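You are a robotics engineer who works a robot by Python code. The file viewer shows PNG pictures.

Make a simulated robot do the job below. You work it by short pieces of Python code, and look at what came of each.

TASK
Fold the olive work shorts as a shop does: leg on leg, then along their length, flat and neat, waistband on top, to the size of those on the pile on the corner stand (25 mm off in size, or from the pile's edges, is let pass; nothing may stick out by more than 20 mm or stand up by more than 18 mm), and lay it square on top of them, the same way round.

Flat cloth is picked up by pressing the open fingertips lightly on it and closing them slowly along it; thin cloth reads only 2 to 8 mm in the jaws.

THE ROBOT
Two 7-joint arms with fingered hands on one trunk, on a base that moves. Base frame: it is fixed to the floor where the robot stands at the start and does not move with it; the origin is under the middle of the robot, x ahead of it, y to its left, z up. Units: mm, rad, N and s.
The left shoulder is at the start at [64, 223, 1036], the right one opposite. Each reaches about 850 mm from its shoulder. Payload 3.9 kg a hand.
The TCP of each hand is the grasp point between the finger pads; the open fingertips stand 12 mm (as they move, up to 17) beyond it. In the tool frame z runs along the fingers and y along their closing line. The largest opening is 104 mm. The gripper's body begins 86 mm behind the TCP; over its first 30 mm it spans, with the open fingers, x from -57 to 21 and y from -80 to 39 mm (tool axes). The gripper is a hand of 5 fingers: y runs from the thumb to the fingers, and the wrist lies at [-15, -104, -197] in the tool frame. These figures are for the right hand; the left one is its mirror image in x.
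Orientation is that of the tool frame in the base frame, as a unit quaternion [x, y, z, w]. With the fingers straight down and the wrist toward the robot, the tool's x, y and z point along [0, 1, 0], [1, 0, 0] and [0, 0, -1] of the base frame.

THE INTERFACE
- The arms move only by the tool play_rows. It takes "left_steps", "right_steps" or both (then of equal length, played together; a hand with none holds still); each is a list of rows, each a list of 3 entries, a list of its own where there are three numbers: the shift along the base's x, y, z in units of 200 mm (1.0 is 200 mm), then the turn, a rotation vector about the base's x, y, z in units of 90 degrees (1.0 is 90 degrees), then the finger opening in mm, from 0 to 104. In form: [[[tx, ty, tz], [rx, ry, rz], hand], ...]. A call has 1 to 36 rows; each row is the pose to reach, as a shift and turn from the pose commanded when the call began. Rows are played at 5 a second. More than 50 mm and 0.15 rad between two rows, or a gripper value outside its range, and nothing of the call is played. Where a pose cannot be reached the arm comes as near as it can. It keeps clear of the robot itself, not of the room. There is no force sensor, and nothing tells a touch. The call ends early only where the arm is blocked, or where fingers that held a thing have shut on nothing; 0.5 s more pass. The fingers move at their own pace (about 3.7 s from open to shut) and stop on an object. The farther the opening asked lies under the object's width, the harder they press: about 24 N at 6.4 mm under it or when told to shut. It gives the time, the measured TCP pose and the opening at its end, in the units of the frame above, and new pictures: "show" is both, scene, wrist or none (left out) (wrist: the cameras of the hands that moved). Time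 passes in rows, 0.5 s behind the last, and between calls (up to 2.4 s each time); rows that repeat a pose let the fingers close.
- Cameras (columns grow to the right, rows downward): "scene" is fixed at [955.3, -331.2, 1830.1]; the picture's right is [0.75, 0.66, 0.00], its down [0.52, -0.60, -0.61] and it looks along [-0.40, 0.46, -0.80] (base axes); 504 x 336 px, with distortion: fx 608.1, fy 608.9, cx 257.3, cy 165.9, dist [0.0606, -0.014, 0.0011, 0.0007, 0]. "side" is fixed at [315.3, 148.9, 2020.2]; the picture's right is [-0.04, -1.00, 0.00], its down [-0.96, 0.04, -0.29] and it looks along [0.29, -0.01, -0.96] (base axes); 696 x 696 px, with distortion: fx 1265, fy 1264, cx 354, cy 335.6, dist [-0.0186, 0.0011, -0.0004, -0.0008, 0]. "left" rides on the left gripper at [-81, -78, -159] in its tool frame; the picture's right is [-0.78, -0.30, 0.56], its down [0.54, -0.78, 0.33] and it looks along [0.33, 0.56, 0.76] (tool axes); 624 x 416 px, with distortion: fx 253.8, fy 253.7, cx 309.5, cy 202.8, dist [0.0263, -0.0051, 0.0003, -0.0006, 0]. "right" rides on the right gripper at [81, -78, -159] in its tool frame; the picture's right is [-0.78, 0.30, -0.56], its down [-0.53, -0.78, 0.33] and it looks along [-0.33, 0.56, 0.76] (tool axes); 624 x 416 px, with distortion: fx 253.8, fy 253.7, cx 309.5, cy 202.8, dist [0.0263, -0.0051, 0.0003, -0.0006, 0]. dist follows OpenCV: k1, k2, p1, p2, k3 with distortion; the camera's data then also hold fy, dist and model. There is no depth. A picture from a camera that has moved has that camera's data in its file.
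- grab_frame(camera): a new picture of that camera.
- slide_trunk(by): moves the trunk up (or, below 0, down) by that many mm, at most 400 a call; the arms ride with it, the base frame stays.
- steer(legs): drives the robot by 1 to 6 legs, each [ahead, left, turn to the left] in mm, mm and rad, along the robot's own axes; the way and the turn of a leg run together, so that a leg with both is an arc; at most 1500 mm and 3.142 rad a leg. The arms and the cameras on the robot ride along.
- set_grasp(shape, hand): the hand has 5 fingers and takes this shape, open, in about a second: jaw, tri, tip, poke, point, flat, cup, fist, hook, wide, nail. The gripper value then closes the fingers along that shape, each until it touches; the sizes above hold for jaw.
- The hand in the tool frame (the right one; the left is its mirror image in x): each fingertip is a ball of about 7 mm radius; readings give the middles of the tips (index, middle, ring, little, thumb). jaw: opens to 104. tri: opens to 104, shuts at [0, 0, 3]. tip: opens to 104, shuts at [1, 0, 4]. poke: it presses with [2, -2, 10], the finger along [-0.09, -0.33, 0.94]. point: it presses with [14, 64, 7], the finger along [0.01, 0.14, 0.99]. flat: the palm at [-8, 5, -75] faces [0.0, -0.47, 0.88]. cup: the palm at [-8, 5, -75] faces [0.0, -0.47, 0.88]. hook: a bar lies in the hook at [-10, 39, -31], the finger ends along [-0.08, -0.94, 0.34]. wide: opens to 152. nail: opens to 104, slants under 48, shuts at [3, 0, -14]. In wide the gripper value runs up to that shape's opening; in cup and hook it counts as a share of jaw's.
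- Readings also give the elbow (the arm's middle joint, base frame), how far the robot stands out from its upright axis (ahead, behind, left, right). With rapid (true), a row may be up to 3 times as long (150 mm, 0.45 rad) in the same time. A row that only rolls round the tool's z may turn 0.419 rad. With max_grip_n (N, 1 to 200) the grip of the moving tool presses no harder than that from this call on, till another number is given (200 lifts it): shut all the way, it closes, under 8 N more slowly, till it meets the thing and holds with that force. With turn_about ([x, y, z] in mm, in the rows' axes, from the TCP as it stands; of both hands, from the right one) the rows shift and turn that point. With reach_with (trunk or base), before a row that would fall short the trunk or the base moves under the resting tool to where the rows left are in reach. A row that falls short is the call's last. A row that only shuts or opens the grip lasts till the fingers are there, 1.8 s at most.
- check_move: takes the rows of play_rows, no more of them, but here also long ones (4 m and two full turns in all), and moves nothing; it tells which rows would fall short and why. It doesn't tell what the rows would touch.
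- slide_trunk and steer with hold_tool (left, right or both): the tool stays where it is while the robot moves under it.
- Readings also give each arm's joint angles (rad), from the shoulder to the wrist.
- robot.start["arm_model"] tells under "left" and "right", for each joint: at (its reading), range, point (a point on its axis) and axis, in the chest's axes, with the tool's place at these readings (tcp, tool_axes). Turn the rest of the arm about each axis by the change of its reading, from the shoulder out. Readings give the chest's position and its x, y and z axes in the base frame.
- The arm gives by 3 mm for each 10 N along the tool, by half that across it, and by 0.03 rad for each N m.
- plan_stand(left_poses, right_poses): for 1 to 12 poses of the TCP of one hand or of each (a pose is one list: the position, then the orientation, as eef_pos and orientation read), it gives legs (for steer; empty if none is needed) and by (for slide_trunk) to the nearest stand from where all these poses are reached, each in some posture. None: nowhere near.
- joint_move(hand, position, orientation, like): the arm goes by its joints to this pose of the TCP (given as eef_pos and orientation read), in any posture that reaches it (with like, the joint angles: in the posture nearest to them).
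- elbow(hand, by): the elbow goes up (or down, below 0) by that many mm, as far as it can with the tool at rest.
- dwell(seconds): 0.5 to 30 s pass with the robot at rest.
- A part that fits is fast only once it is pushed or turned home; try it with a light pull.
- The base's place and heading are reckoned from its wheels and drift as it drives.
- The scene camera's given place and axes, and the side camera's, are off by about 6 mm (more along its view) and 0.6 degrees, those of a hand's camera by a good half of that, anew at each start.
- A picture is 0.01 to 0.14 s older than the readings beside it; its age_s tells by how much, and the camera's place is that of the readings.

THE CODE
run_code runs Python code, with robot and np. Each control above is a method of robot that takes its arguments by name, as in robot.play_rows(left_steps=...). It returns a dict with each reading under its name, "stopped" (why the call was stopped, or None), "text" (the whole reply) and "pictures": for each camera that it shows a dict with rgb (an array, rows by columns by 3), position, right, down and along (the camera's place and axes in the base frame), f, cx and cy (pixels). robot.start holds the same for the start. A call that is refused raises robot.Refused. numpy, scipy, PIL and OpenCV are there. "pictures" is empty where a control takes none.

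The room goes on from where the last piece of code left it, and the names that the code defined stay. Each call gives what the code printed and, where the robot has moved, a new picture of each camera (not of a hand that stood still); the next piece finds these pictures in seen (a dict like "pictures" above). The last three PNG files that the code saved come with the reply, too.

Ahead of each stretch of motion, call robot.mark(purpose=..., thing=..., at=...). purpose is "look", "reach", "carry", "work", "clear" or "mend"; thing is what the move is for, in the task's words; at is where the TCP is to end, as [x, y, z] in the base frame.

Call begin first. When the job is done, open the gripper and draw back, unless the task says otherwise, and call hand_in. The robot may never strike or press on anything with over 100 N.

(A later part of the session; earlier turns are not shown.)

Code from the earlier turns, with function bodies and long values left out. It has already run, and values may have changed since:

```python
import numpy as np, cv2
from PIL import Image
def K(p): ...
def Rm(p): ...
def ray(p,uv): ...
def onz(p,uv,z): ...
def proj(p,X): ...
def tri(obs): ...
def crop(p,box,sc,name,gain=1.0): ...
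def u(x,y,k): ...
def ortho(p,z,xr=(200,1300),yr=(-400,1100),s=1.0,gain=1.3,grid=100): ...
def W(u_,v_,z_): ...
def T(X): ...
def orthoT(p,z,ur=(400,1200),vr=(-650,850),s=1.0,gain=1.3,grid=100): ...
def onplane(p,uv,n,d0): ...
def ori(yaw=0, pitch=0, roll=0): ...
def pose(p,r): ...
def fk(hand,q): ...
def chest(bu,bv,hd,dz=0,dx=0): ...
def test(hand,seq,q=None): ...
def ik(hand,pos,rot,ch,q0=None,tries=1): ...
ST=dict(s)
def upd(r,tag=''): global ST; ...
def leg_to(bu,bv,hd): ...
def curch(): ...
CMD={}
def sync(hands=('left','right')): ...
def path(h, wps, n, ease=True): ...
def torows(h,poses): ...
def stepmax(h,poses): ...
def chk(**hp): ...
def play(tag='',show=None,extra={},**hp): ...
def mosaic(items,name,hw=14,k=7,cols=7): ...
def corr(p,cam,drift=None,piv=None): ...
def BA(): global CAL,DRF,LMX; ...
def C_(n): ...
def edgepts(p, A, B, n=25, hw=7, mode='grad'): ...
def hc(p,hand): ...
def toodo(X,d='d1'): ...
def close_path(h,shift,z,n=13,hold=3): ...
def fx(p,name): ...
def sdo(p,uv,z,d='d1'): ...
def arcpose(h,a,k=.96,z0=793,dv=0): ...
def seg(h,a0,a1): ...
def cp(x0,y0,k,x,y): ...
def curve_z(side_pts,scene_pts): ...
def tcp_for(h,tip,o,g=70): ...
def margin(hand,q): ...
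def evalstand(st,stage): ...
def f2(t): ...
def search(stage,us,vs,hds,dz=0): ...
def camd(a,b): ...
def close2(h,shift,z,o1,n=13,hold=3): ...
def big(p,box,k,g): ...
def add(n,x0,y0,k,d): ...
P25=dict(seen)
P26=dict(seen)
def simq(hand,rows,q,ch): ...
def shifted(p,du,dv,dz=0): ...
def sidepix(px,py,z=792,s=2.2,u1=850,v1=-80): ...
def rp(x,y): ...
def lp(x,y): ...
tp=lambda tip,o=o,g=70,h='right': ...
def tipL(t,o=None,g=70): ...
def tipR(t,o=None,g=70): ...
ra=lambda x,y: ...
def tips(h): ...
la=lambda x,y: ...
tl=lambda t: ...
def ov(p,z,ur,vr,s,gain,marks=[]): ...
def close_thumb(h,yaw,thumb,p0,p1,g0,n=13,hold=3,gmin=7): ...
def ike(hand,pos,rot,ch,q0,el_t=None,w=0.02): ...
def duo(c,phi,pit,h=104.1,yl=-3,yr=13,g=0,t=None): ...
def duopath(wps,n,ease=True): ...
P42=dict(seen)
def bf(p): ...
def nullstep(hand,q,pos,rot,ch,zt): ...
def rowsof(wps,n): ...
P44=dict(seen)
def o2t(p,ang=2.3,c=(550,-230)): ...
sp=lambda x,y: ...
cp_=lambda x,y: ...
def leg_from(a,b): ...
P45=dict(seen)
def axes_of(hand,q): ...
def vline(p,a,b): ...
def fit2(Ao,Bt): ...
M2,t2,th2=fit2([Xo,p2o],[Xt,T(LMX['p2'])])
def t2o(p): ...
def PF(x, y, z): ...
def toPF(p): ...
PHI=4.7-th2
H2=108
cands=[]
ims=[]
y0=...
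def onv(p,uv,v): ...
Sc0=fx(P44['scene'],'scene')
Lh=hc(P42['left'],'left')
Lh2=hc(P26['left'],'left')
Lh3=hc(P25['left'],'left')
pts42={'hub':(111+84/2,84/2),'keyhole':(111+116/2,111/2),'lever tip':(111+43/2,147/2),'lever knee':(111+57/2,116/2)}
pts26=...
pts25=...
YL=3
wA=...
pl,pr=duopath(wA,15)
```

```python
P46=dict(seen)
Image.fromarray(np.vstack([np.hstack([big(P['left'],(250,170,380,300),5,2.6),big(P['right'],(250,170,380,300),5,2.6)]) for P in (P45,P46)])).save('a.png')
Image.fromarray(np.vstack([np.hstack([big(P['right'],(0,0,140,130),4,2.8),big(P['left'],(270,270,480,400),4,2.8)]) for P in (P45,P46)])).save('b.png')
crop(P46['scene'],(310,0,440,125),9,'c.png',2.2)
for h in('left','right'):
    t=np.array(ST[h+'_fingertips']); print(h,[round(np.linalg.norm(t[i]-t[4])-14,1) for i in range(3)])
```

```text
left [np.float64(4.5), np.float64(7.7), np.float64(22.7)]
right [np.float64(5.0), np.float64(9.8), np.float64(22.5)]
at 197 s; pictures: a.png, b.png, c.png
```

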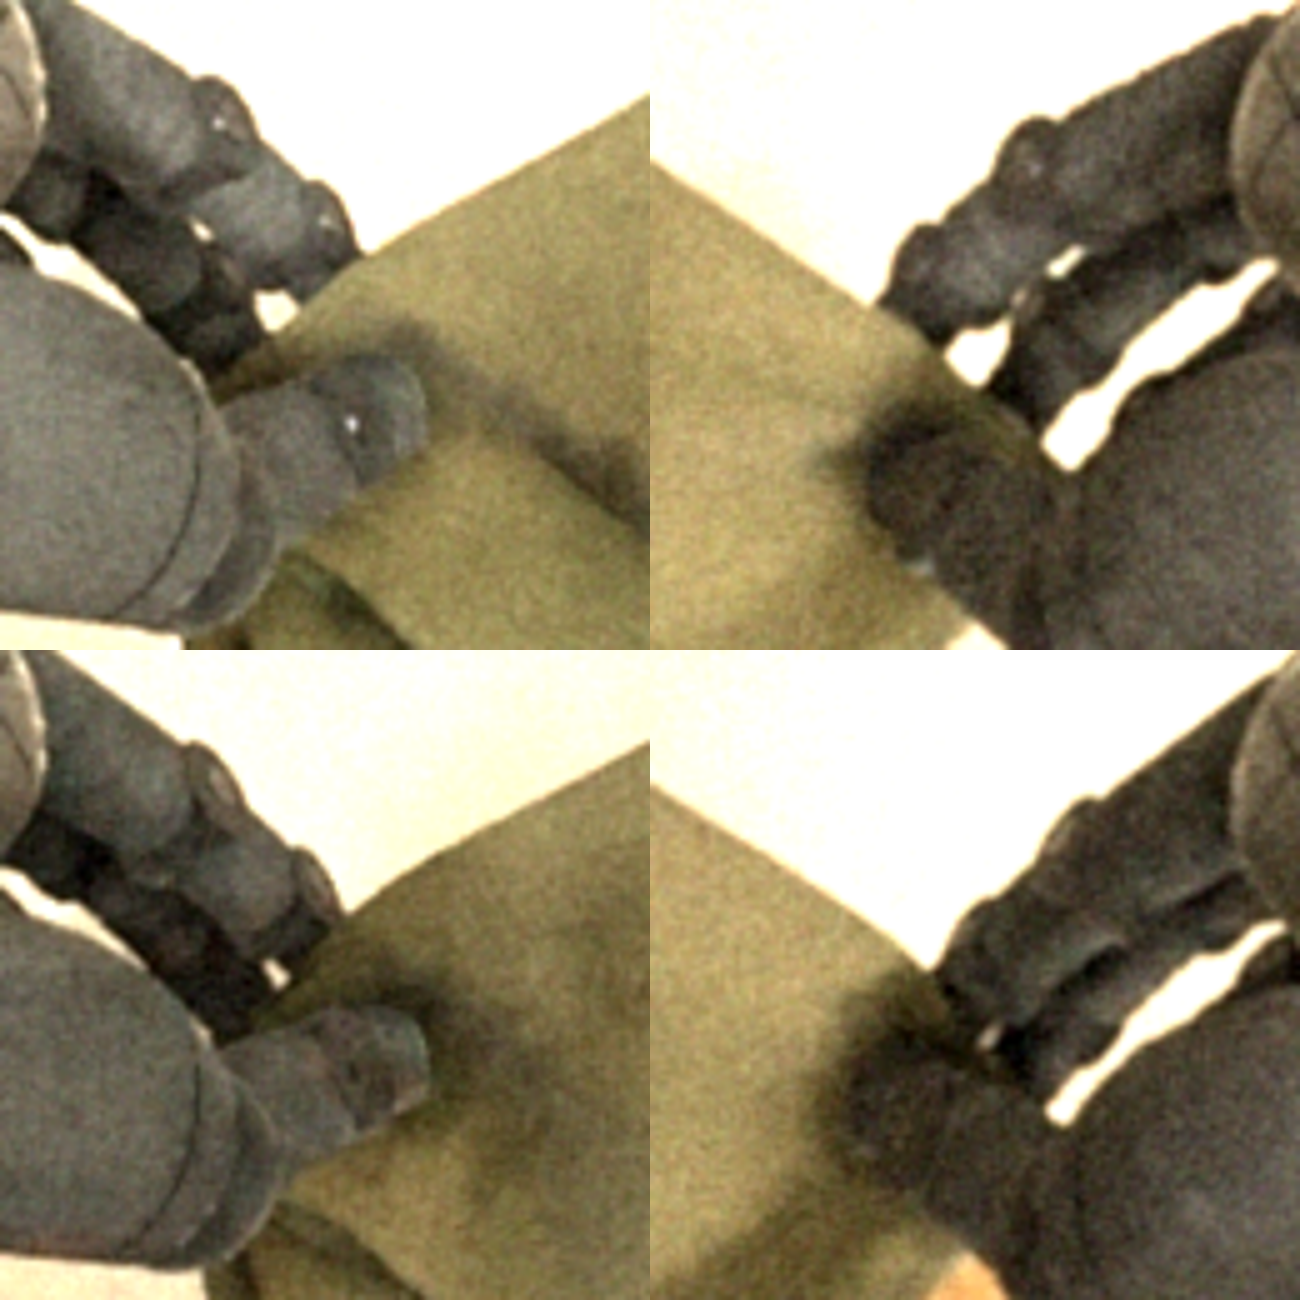

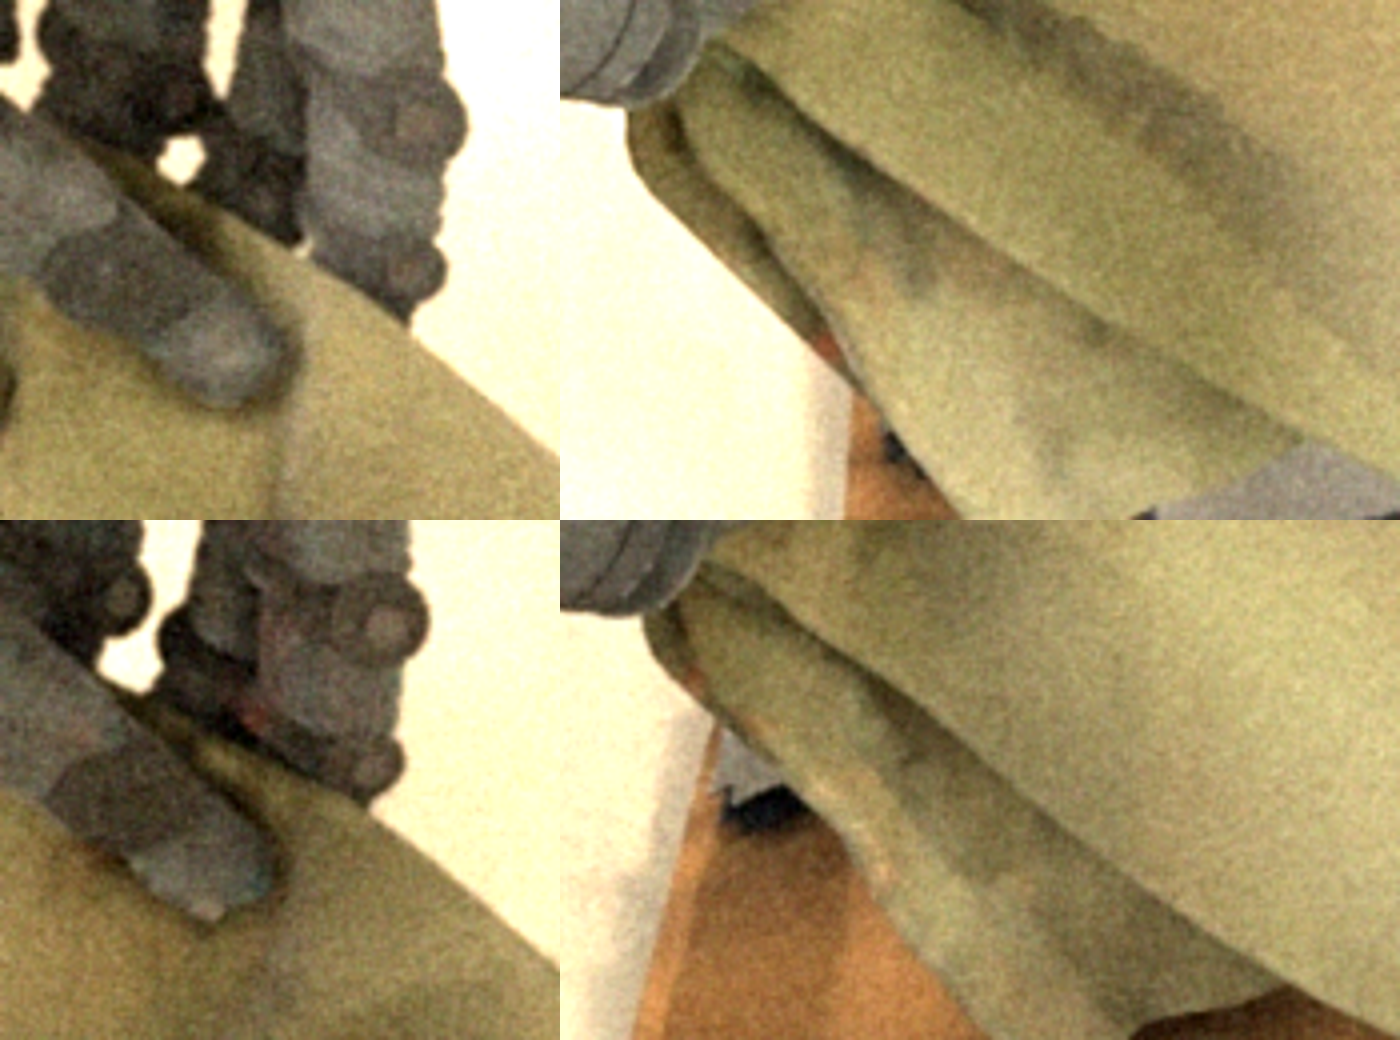

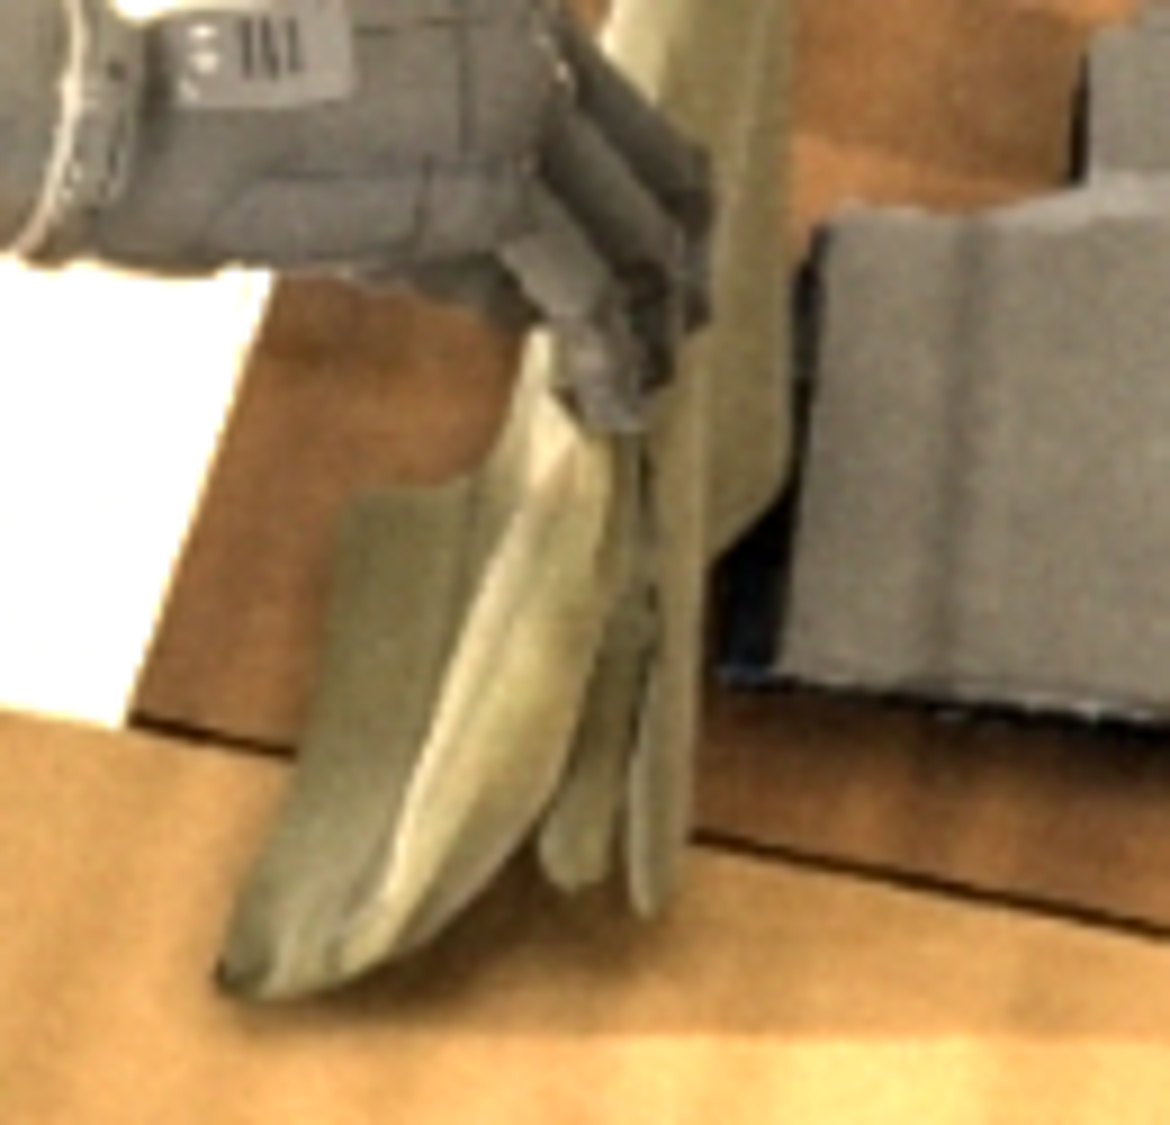

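```python
H2=103.5; YA=99.8
def tuck(vmax=670):
    e=T(ST['left_elbow'])
    if e[1]<=vmax: return
    q=np.array(ST['left_joint angles']); ch=curch(); z=e[2]; best=e
    for k in range(40):
        q,el,err=nullstep('left',q,CMD['left']['p'],CMD['left']['r'],ch,z-4*(k+1))
        if k==0: e0=el.copy(); e0[2]+=4
        if err>0.15 or el[2]>best[2]-1 and k>1: break
        best=el
        if el[1]<vmax-35: break
    by=float(best[2]-e0[2]); print('tuck by',round(by),'->',best.round())
    upd(robot.elbow(hand='left',by=by),'tuck')
robot.mark(purpose='carry',thing='folded olive work shorts',at=W(*PF(226,27,834)).tolist())
pl,pr=duopath([duo(PF(-63,12,999),PHI,40,H2,yl=YL)],2,ease=False)
r=play('ease',left=pl,right=pr)
if not r['stopped']:
    tuck(630)
    pl,pr=duopath([duo(PF(-64,YA,999),PHI,40,H2,yl=YL)],6)
    print([el.round().tolist() for e,q,el in simq('left',pl,ST['left_joint angles'],curch())][-1])
    if T(ST['left_elbow'])[1]<660: r=play('left',left=pl,right=pr)
```

```text
ease stopped: None t 198.9 base [ 74.12 356.98] hd 10.4
   left [622.84 560.64 998.8 ] open 0.0 q [1.058, 0.253, -0.581, 2.173, -0.051, -1.634, 0.614] elbow [329. 705. 844.]
   right [647.56 355.7  999.  ] open 0.0 q [1.574, 0.777, -1.189, 2.243, 0.351, -1.374, 1.234] elbow [ 453.  -19. 1000.]
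    left meas-cmd [-0.38 -0.37 -0.2 ] rot 0.004 tips [[-5.4, 13.1, 5.9], [10.3, 7.3, 4.2], [28.3, 2.5, 0.5], [43.0, 3.5, -11.9], [-7.6, -4.8, 1.9]]
    right meas-cmd [0.09 0.26 0.  ] rot 0.007 tips [[5.6, 13.5, 5.7], [-12.2, 6.1, 4.0], [-26.8, 0.8, -0.8], [-41.3, 3.1, -12.5], [7.7, -4.1, 1.3]]
tuck by -44 -> [319. 587. 800.]
tuck stopped: None t 200.4 base [ 74.12 356.98] hd 10.4
   left [623.21 560.48 999.1 ] open 0.0 q [0.916, -0.024, -0.37, 2.173, -0.215, -1.588, 0.281] elbow [322. 615. 805.]
   right [647.47 355.74 998.7 ] open 0.0 q [1.574, 0.777, -1.189, 2.243, 0.353, -1.374, 1.232] elbow [ 454.  -18. 1000.]
[304.0, 666.0, 800.0]
left stopped: None t 202.7 base [ 74.12 356.98] hd 10.4
   left [610.2  647.35 998.6 ] open 0.0 q [0.911, 0.276, -0.239, 2.224, 0.093, -1.548, 0.347] elbow [296. 712. 813.]
   right [634.52 442.48 998.8 ] open 0.0 q [1.609, 0.482, -1.251, 2.121, 0.264, -1.534, 1.274] elbow [ 491.   72. 1000.]
    left meas-cmd [-0.53 -0.57 -0.4 ] rot 0.003 tips [[-5.4, 13.1, 5.9], [10.3, 7.3, 4.2], [28.3, 2.5, 0.5], [43.0, 3.5, -11.9], [-7.6, -4.8, 1.9]]
    right meas-cmd [-0.47  0.13 -0.2 ] rot 0.004 tips [[5.6, 13.5, 5.7], [-12.2, 6.1, 4.0], [-26.8, 0.8, -0.8], [-41.3, 3.1, -12.5], [7.7, -4.1, 1.3]]
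at 203 s; pictures: scene, right, left, side
```

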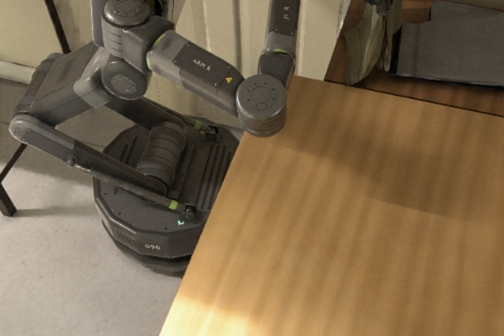

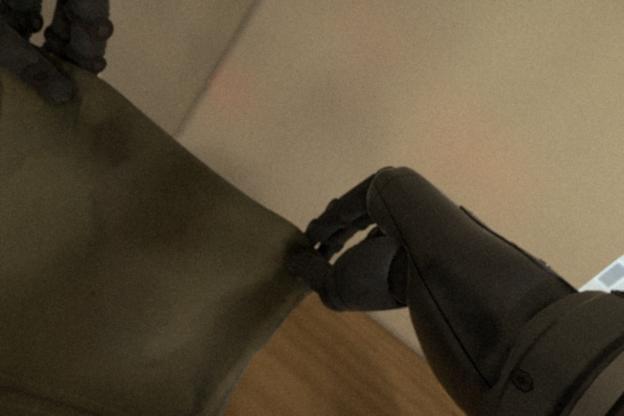

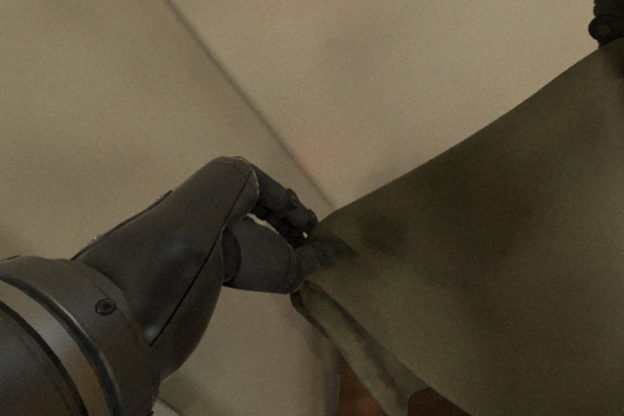

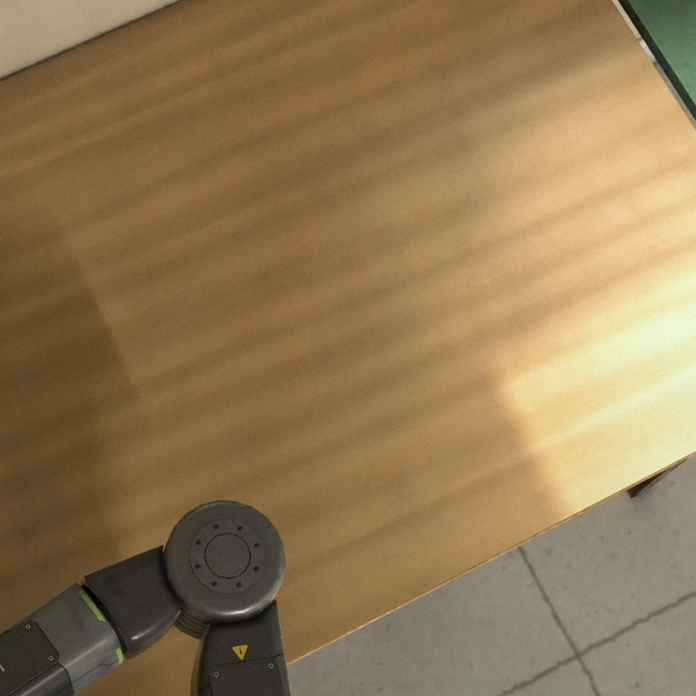

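```python
P47=dict(seen)
Image.fromarray(np.hstack([big(P47['left'],(250,170,380,300),5,3.0),big(P47['right'],(250,170,380,300),5,3.0)])).save('a.png')
crop(P47['left'],(280,270,480,416),6,'b.png',3.0)
crop(P47['scene'],(310,0,440,125),9,'c.png',2.4)
```

```text
at 203 s; pictures: a.png, b.png, c.png
```

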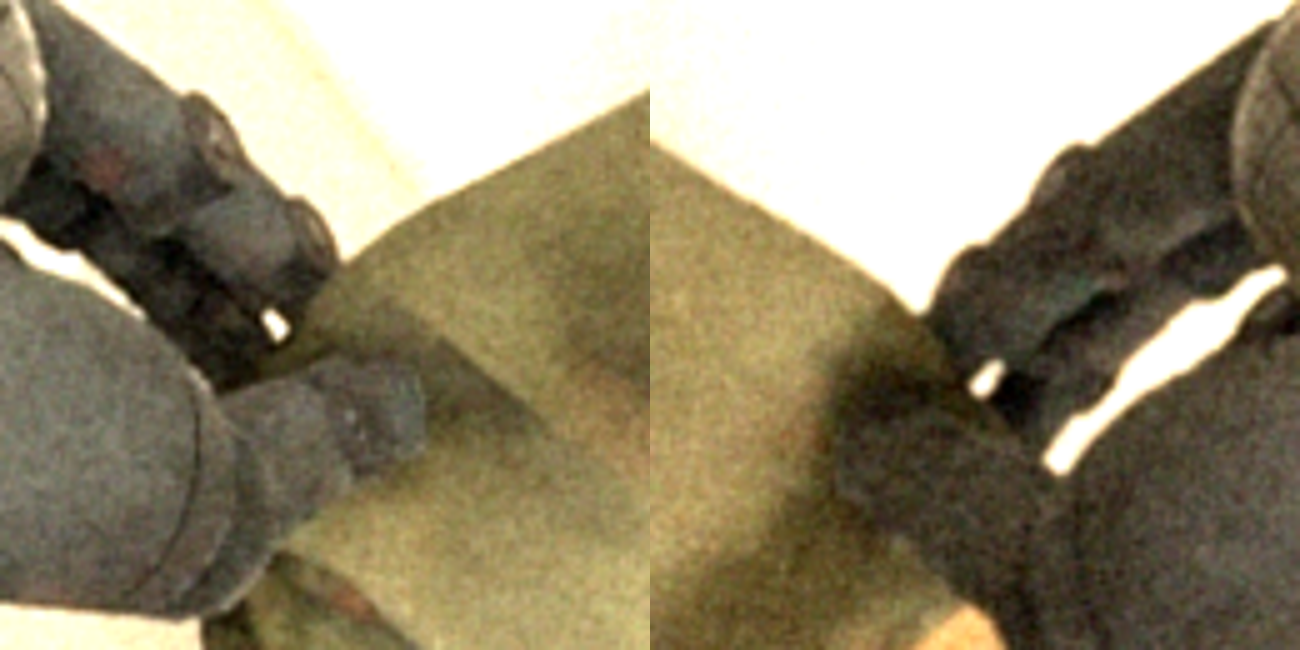

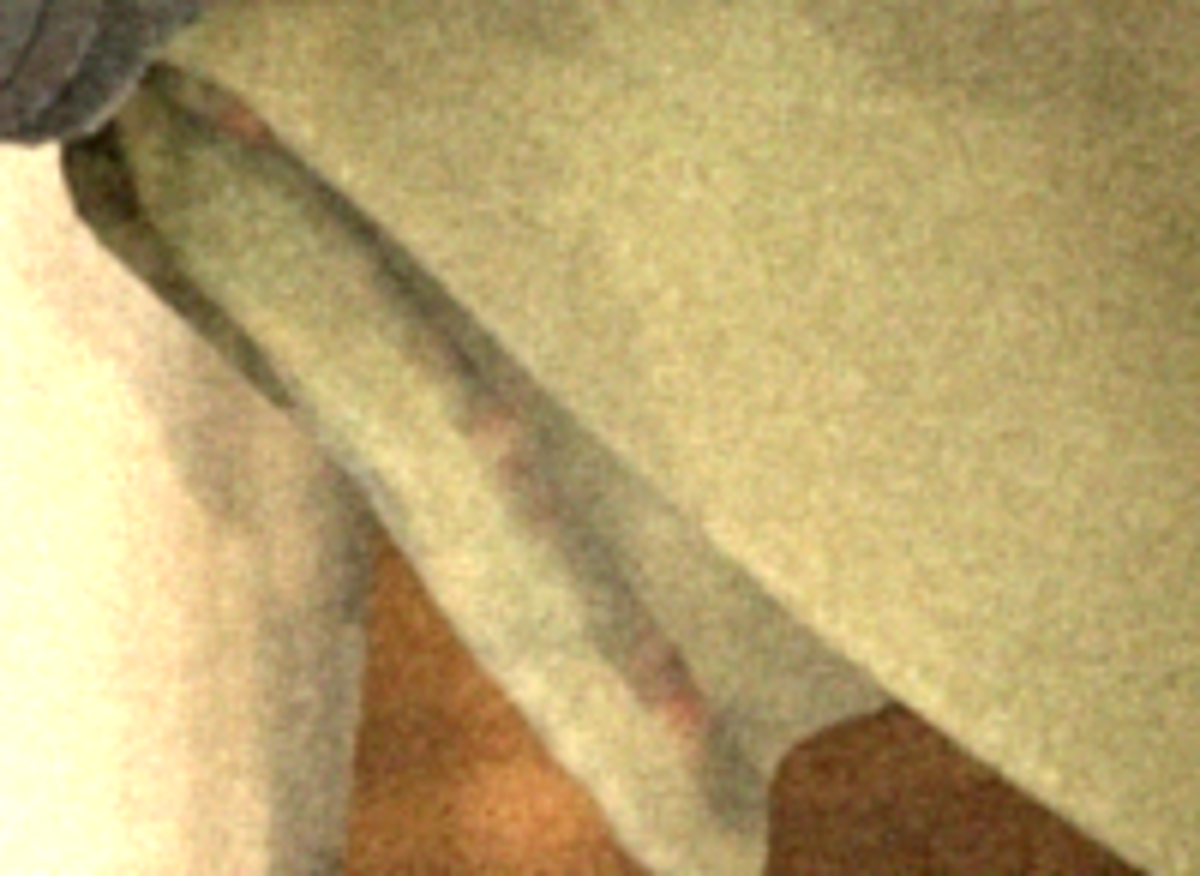

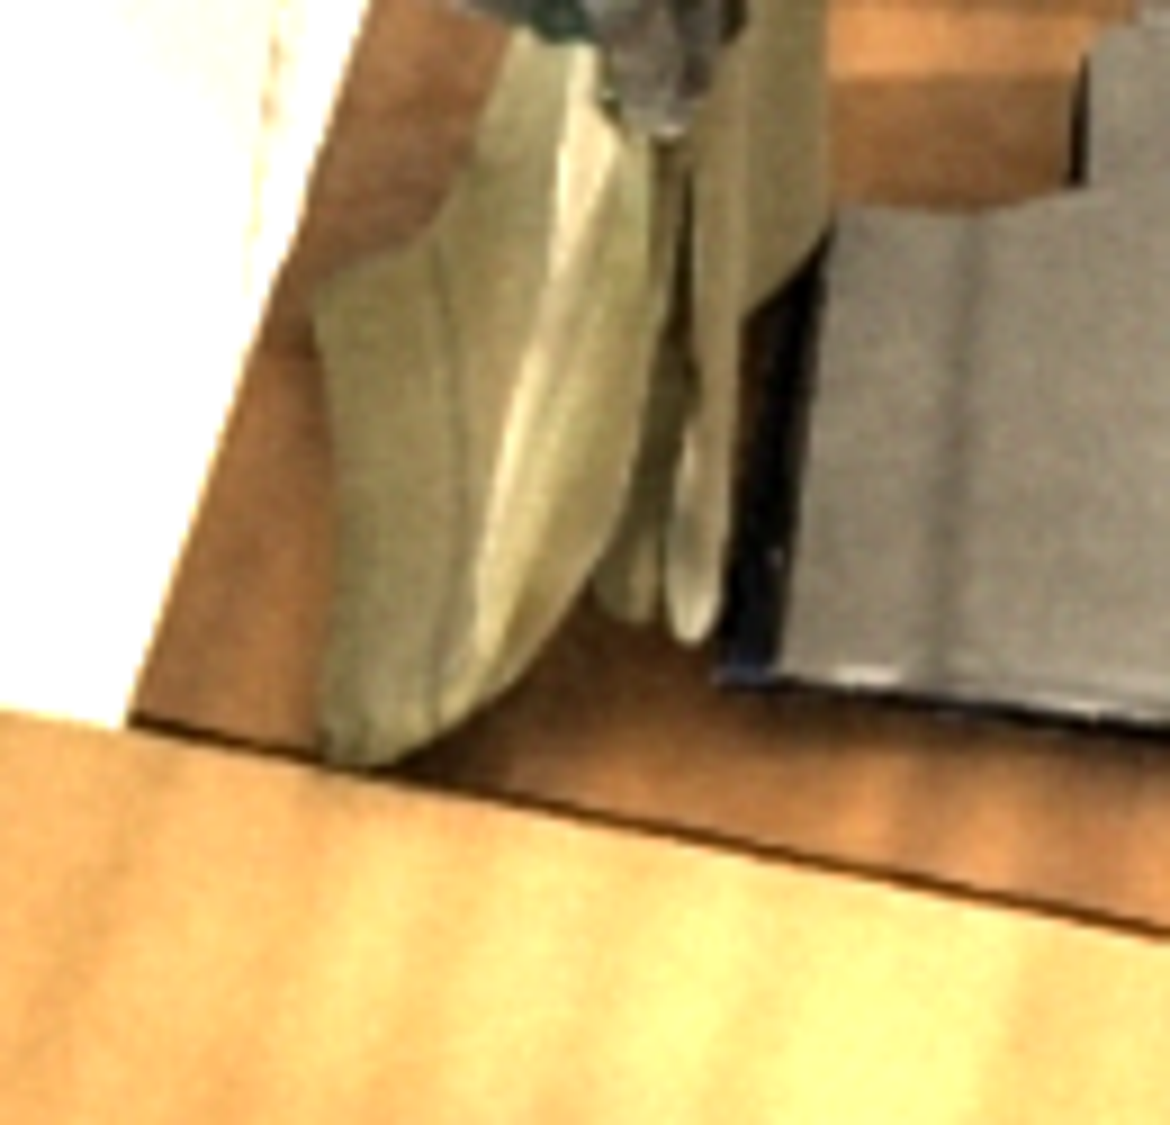

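```python
tuck(655)
if T(ST['left_elbow'])[1]<690:
    r=robot.steer(legs=[leg_to(123,393,10.4)]); upd(r,'fwd'); sync()
print('centre',toPF((T(ST['left_eef_pos'])+T(ST['right_eef_pos']))/2).round(1),ST['left_fingertips'],ST['right_fingertips'])
```

```text
tuck by -18 -> [311. 617. 795.]
tuck stopped: None t 203.7 base [ 74.12 356.98] hd 10.4
   left [610.8  646.98 998.8 ] open 0.0 q [0.883, 0.12, -0.141, 2.222, 0.028, -1.559, 0.178] elbow [305. 666. 800.]
   right [634.91 441.87 998.6 ] open 0.0 q [1.611, 0.482, -1.25, 2.121, 0.264, -1.534, 1.274] elbow [491.  72. 999.]
fwd stopped: None t 205.7 base [119.96 393.48] hd 10.7
   left [658.52 682.   999.4 ] open 0.0 q [0.883, 0.122, -0.143, 2.224, 0.026, -1.559, 0.182] elbow [353. 701. 800.]
   right [681.89 476.24 999.3 ] open 0.0 q [1.611, 0.483, -1.25, 2.124, 0.265, -1.536, 1.274] elbow [538. 105. 999.]
centre [-12.6 127.3 999.4] [[-5.4, 13.1, 5.9], [10.3, 7.3, 4.2], [28.3, 2.5, 0.5], [43.0, 3.5, -11.9], [-7.6, -4.8, 1.9]] [[5.6, 13.5, 5.7], [-12.2, 6.1, 4.0], [-26.8, 0.8, -0.8], [-41.3, 3.1, -12.5], [7.7, -4.1, 1.3]]
at 206 s; pictures: scene, right, left, side
```

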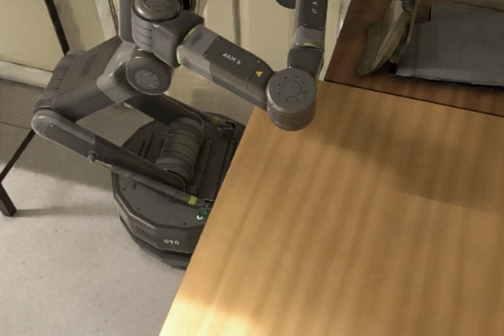

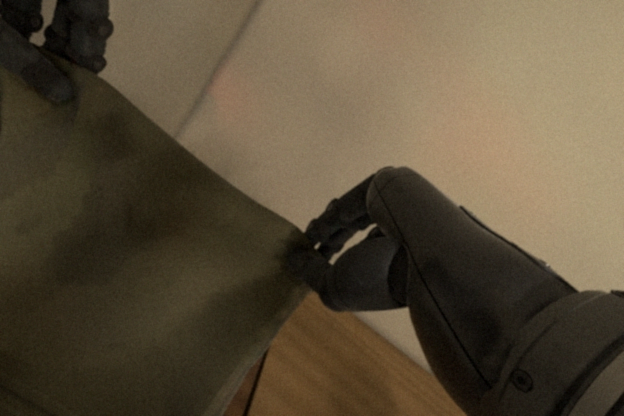

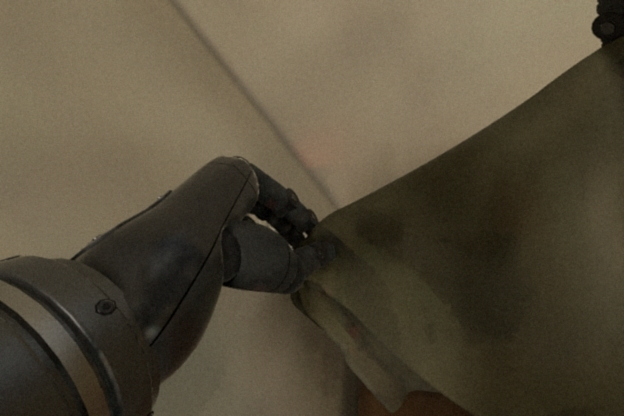

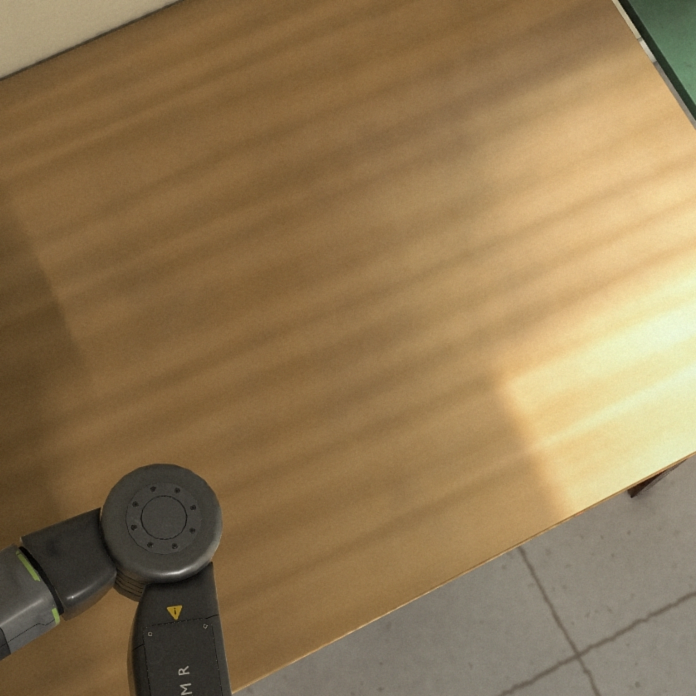

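```python
P48=dict(seen)
def capfix(P,guess_side,guess_scene=None):
    c,A=curch(); ax=axes_of('right',ST['right_joint angles']); Xo=T(ST['right_elbow'])+40.6*T(A@ax[3])
    Xt=T(onz(fx(P['side'],'side'),guess_side,Xo[2])); pred=M2@Xo[:2]+t2
    return Xt[:2]-pred
Image.fromarray(np.hstack([big(P47['side'],(190,520,260,590),8,1.8),big(P48['side'],(130,480,200,550),8,1.8)])).save('a.png')
crop(P48['scene'],(320,0,450,125),9,'c.png',2.4)
print(capfix(P48,(163.5,517)))
```

```text
[1.59 1.19]
at 206 s; pictures: a.png, c.png
```

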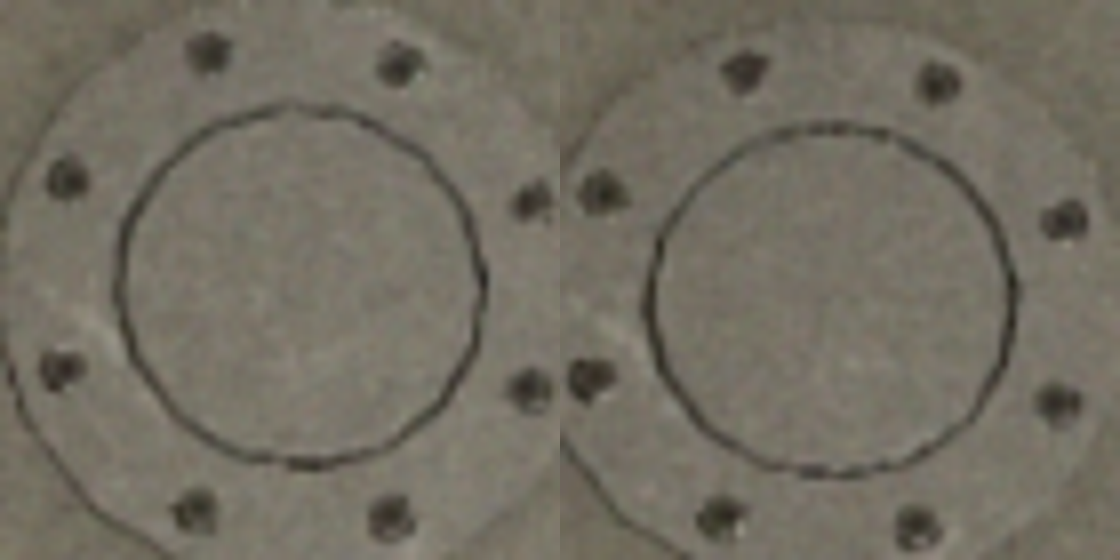

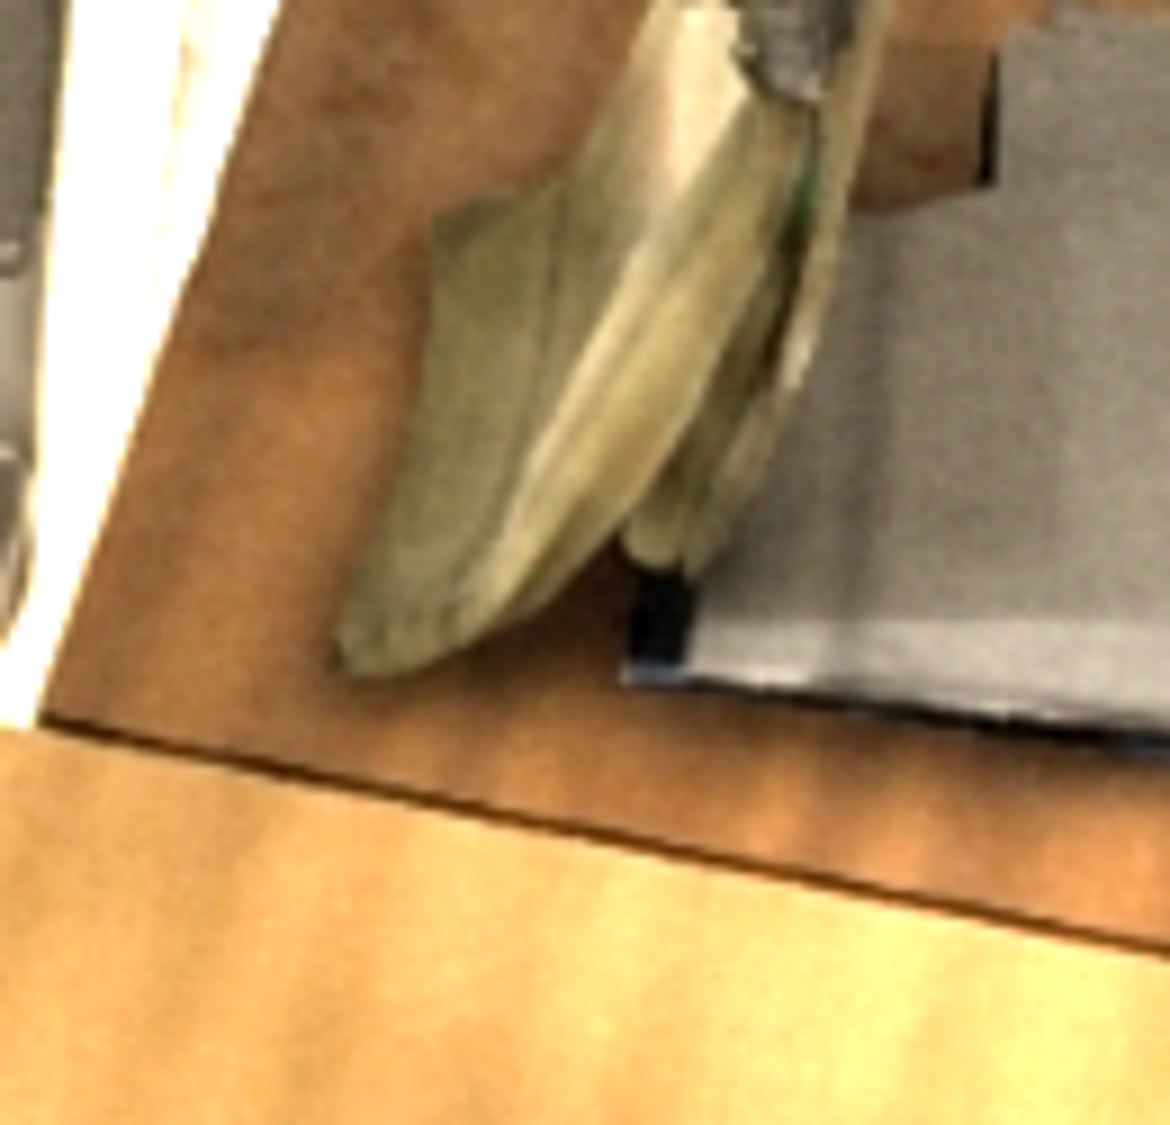

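```python
t2=t2+np.array([1.5,1.0])
Sc=fx(P48['scene'],'scene')
print('waist corners',toPF(t2o(T(onz(Sc,(320+335/9,668/9),785)))).round(),toPF(t2o(T(onz(Sc,(320+432/9,218/9),785)))).round())
pl,pr=duopath([duo(PF(50,131,982),PHI,37,H2,yl=YL),duo(PF(105,131,952),PHI,32,H2,yl=YL)],5)
print([el.round().tolist() for e,q,el in simq('left',pl,ST['left_joint angles'],curch())])
r=play('draw1',left=pl,right=pr)
```

```text
waist corners [-92.  -5. 785.] [-87. 187. 785.]
[[358.0, 700.0, 804.0], [365.0, 700.0, 811.0], [374.0, 698.0, 819.0], [381.0, 697.0, 827.0], [386.0, 696.0, 832.0]]
draw1 stopped: None t 208.5 base [119.83 393.43] hd 10.7
   left [772.9  700.02 951.7 ] open 0.0 q [1.051, 0.239, -0.305, 1.721, 0.133, -1.312, 0.332] elbow [377. 741. 844.]
   right [797.1  494.65 951.7 ] open 0.0 q [1.599, 0.407, -1.265, 1.642, 0.391, -1.19, 1.112] elbow [543. 131. 994.]
    left meas-cmd [ 0.17  0.08 -0.3 ] rot 0.005 tips [[-6.0, 11.9, 5.5], [10.3, 7.3, 4.2], [28.3, 2.5, 0.5], [43.0, 3.5, -11.9], [-7.6, -4.8, 1.9]]
    right meas-cmd [ 0.12  0.29 -0.3 ] rot 0.003 tips [[5.6, 13.5, 5.7], [-12.2, 6.1, 4.0], [-26.8, 0.8, -0.8], [-41.3, 3.1, -12.5], [7.7, -4.1, 1.3]]
at 209 s; pictures: scene, right, left, side
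```

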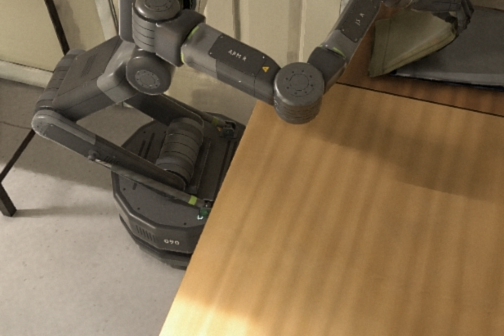

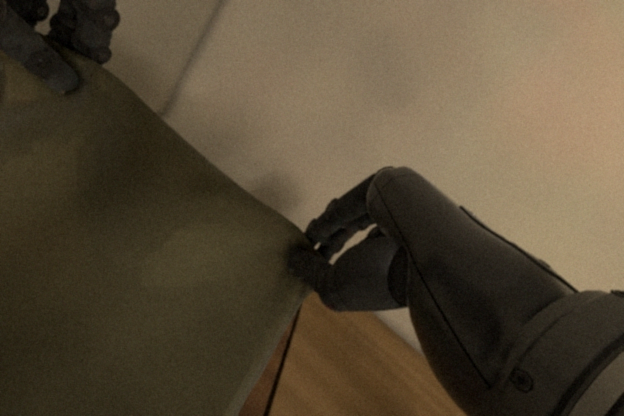

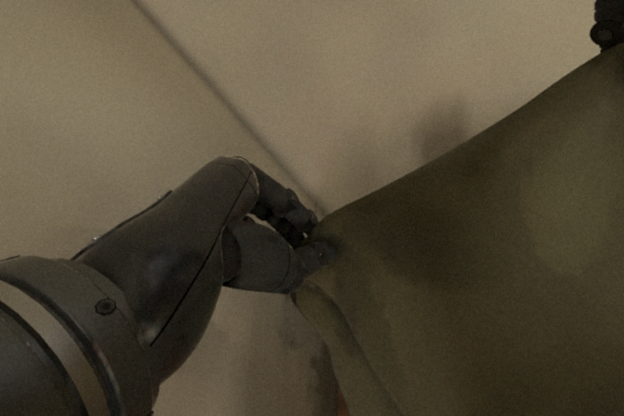

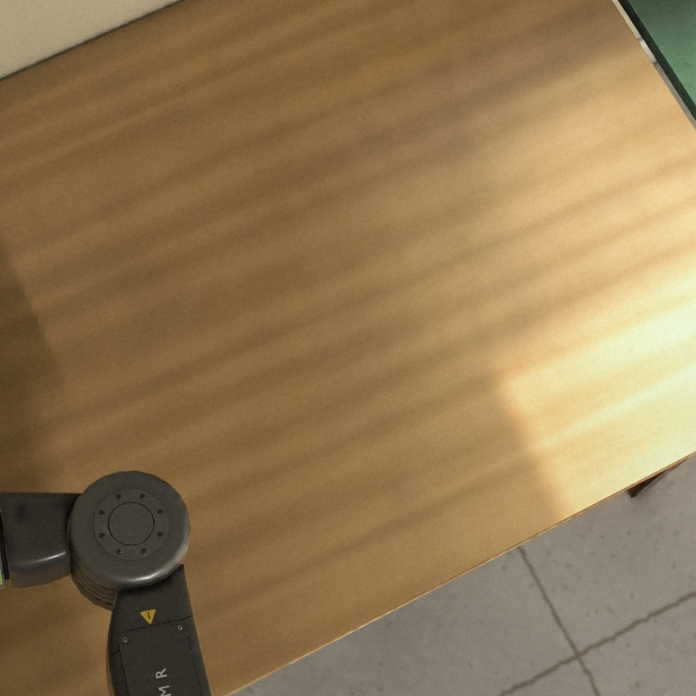

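```python
P49=dict(seen); Sc=fx(P49['scene'],'scene')
crop(P49['scene'],(350,0,504,110),8,'c.png',2.4)
crop(P49['left'],(270,250,480,416),5,'b.png',3.0)
for px in[(369.5,76.5)]:
    print([toPF(t2o(T(onz(Sc,px,z)))).round() for z in(783,790,800)])
```

```text
[array([-61.,  -5., 783.]), array([-61., -12., 790.]), array([-62., -23., 800.])]
at 209 s; pictures: c.png, b.png
```

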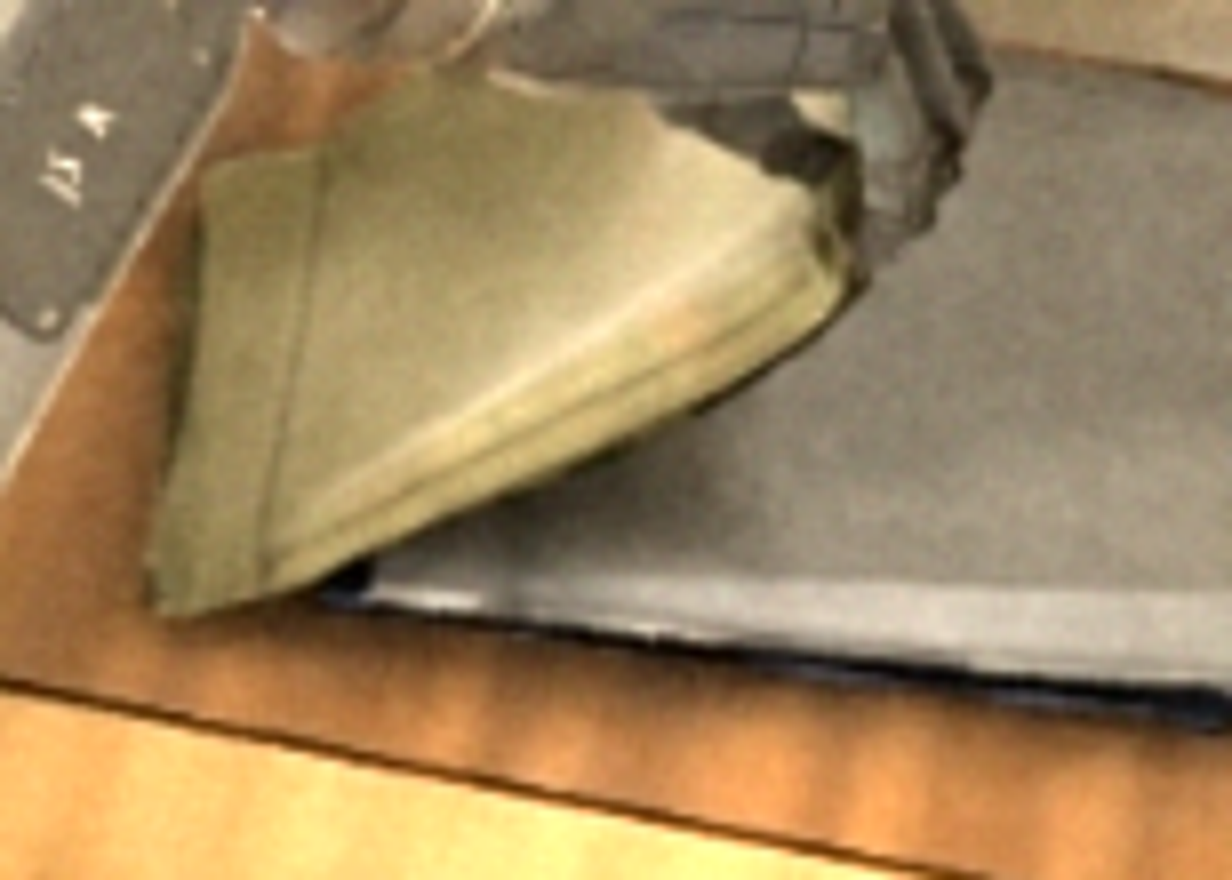

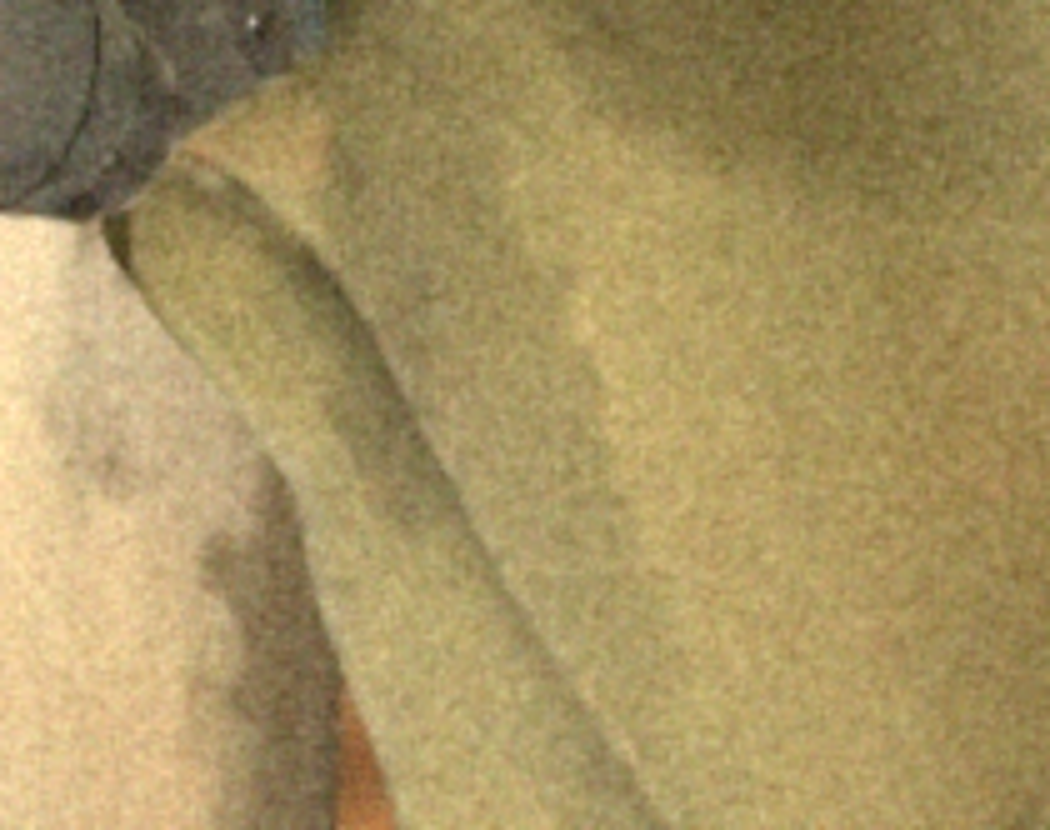

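```python
print([toPF(t2o(T(onz(Sc,(350+205/8,172/8),z)))).round() for z in(783,790,800,810)])
tuck(700)
pl,pr=duopath([duo(PF(165,133,910),PHI,25,H2,yl=YL),duo(PF(205,133,868),PHI,19,H2,yl=YL)],5)
print([el.round().tolist() for e,q,el in simq('left',pl,ST['left_joint angles'],curch())],[camd(a,b) for a,b in zip(pl,pr)])
if T(ST['left_elbow'])[1]<720: r=play('draw2',left=pl,right=pr)
```

```text
[array([-68., 205., 783.]), array([-68., 196., 790.]), array([-68., 183., 800.]), array([-69., 171., 810.])]
tuck by -16 -> [390. 670. 828.]
tuck stopped: None t 209.8 base [119.92 393.39] hd 10.7
   left [773.29 700.17 951.6 ] open 0.0 q [1.019, 0.101, -0.164, 1.721, 0.051, -1.326, 0.175] elbow [384. 700. 831.]
   right [797.18 494.84 952.1 ] open 0.0 q [1.6, 0.407, -1.264, 1.644, 0.391, -1.192, 1.114] elbow [543. 131. 994.]
[[393.0, 698.0, 839.0], [403.0, 696.0, 852.0], [415.0, 693.0, 868.0], [425.0, 690.0, 885.0], [432.0, 687.0, 897.0]] [75, 74, 73, 72, 72]
draw2 stopped: None t 211.4 base [119.83 393.43] hd 10.7
   left [871.69 715.35 867.5 ] open 0.0 q [1.311, 0.197, -0.496, 1.012, 0.295, -1.058, 0.326] elbow [423. 732. 913.]
   right [895.9  509.98 867.9 ] open 0.0 q [1.607, 0.161, -1.29, 0.934, 0.679, -0.887, 0.766] elbow [546. 211. 994.]
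    left meas-cmd [ 0.09  0.32 -0.5 ] rot 0.006 tips [[-6.0, 11.9, 5.5], [10.3, 7.3, 4.2], [28.3, 2.5, 0.5], [43.0, 3.5, -11.9], [-7.6, -4.8, 1.9]]
    right meas-cmd [ 0.05  0.53 -0.1 ] rot 0.006 tips [[5.6, 13.5, 5.7], [-12.2, 6.1, 4.0], [-26.8, 0.8, -0.8], [-41.3, 3.1, -12.5], [8.7, -4.1, 1.6]]
at 212 s; pictures: scene, right, left, side
```

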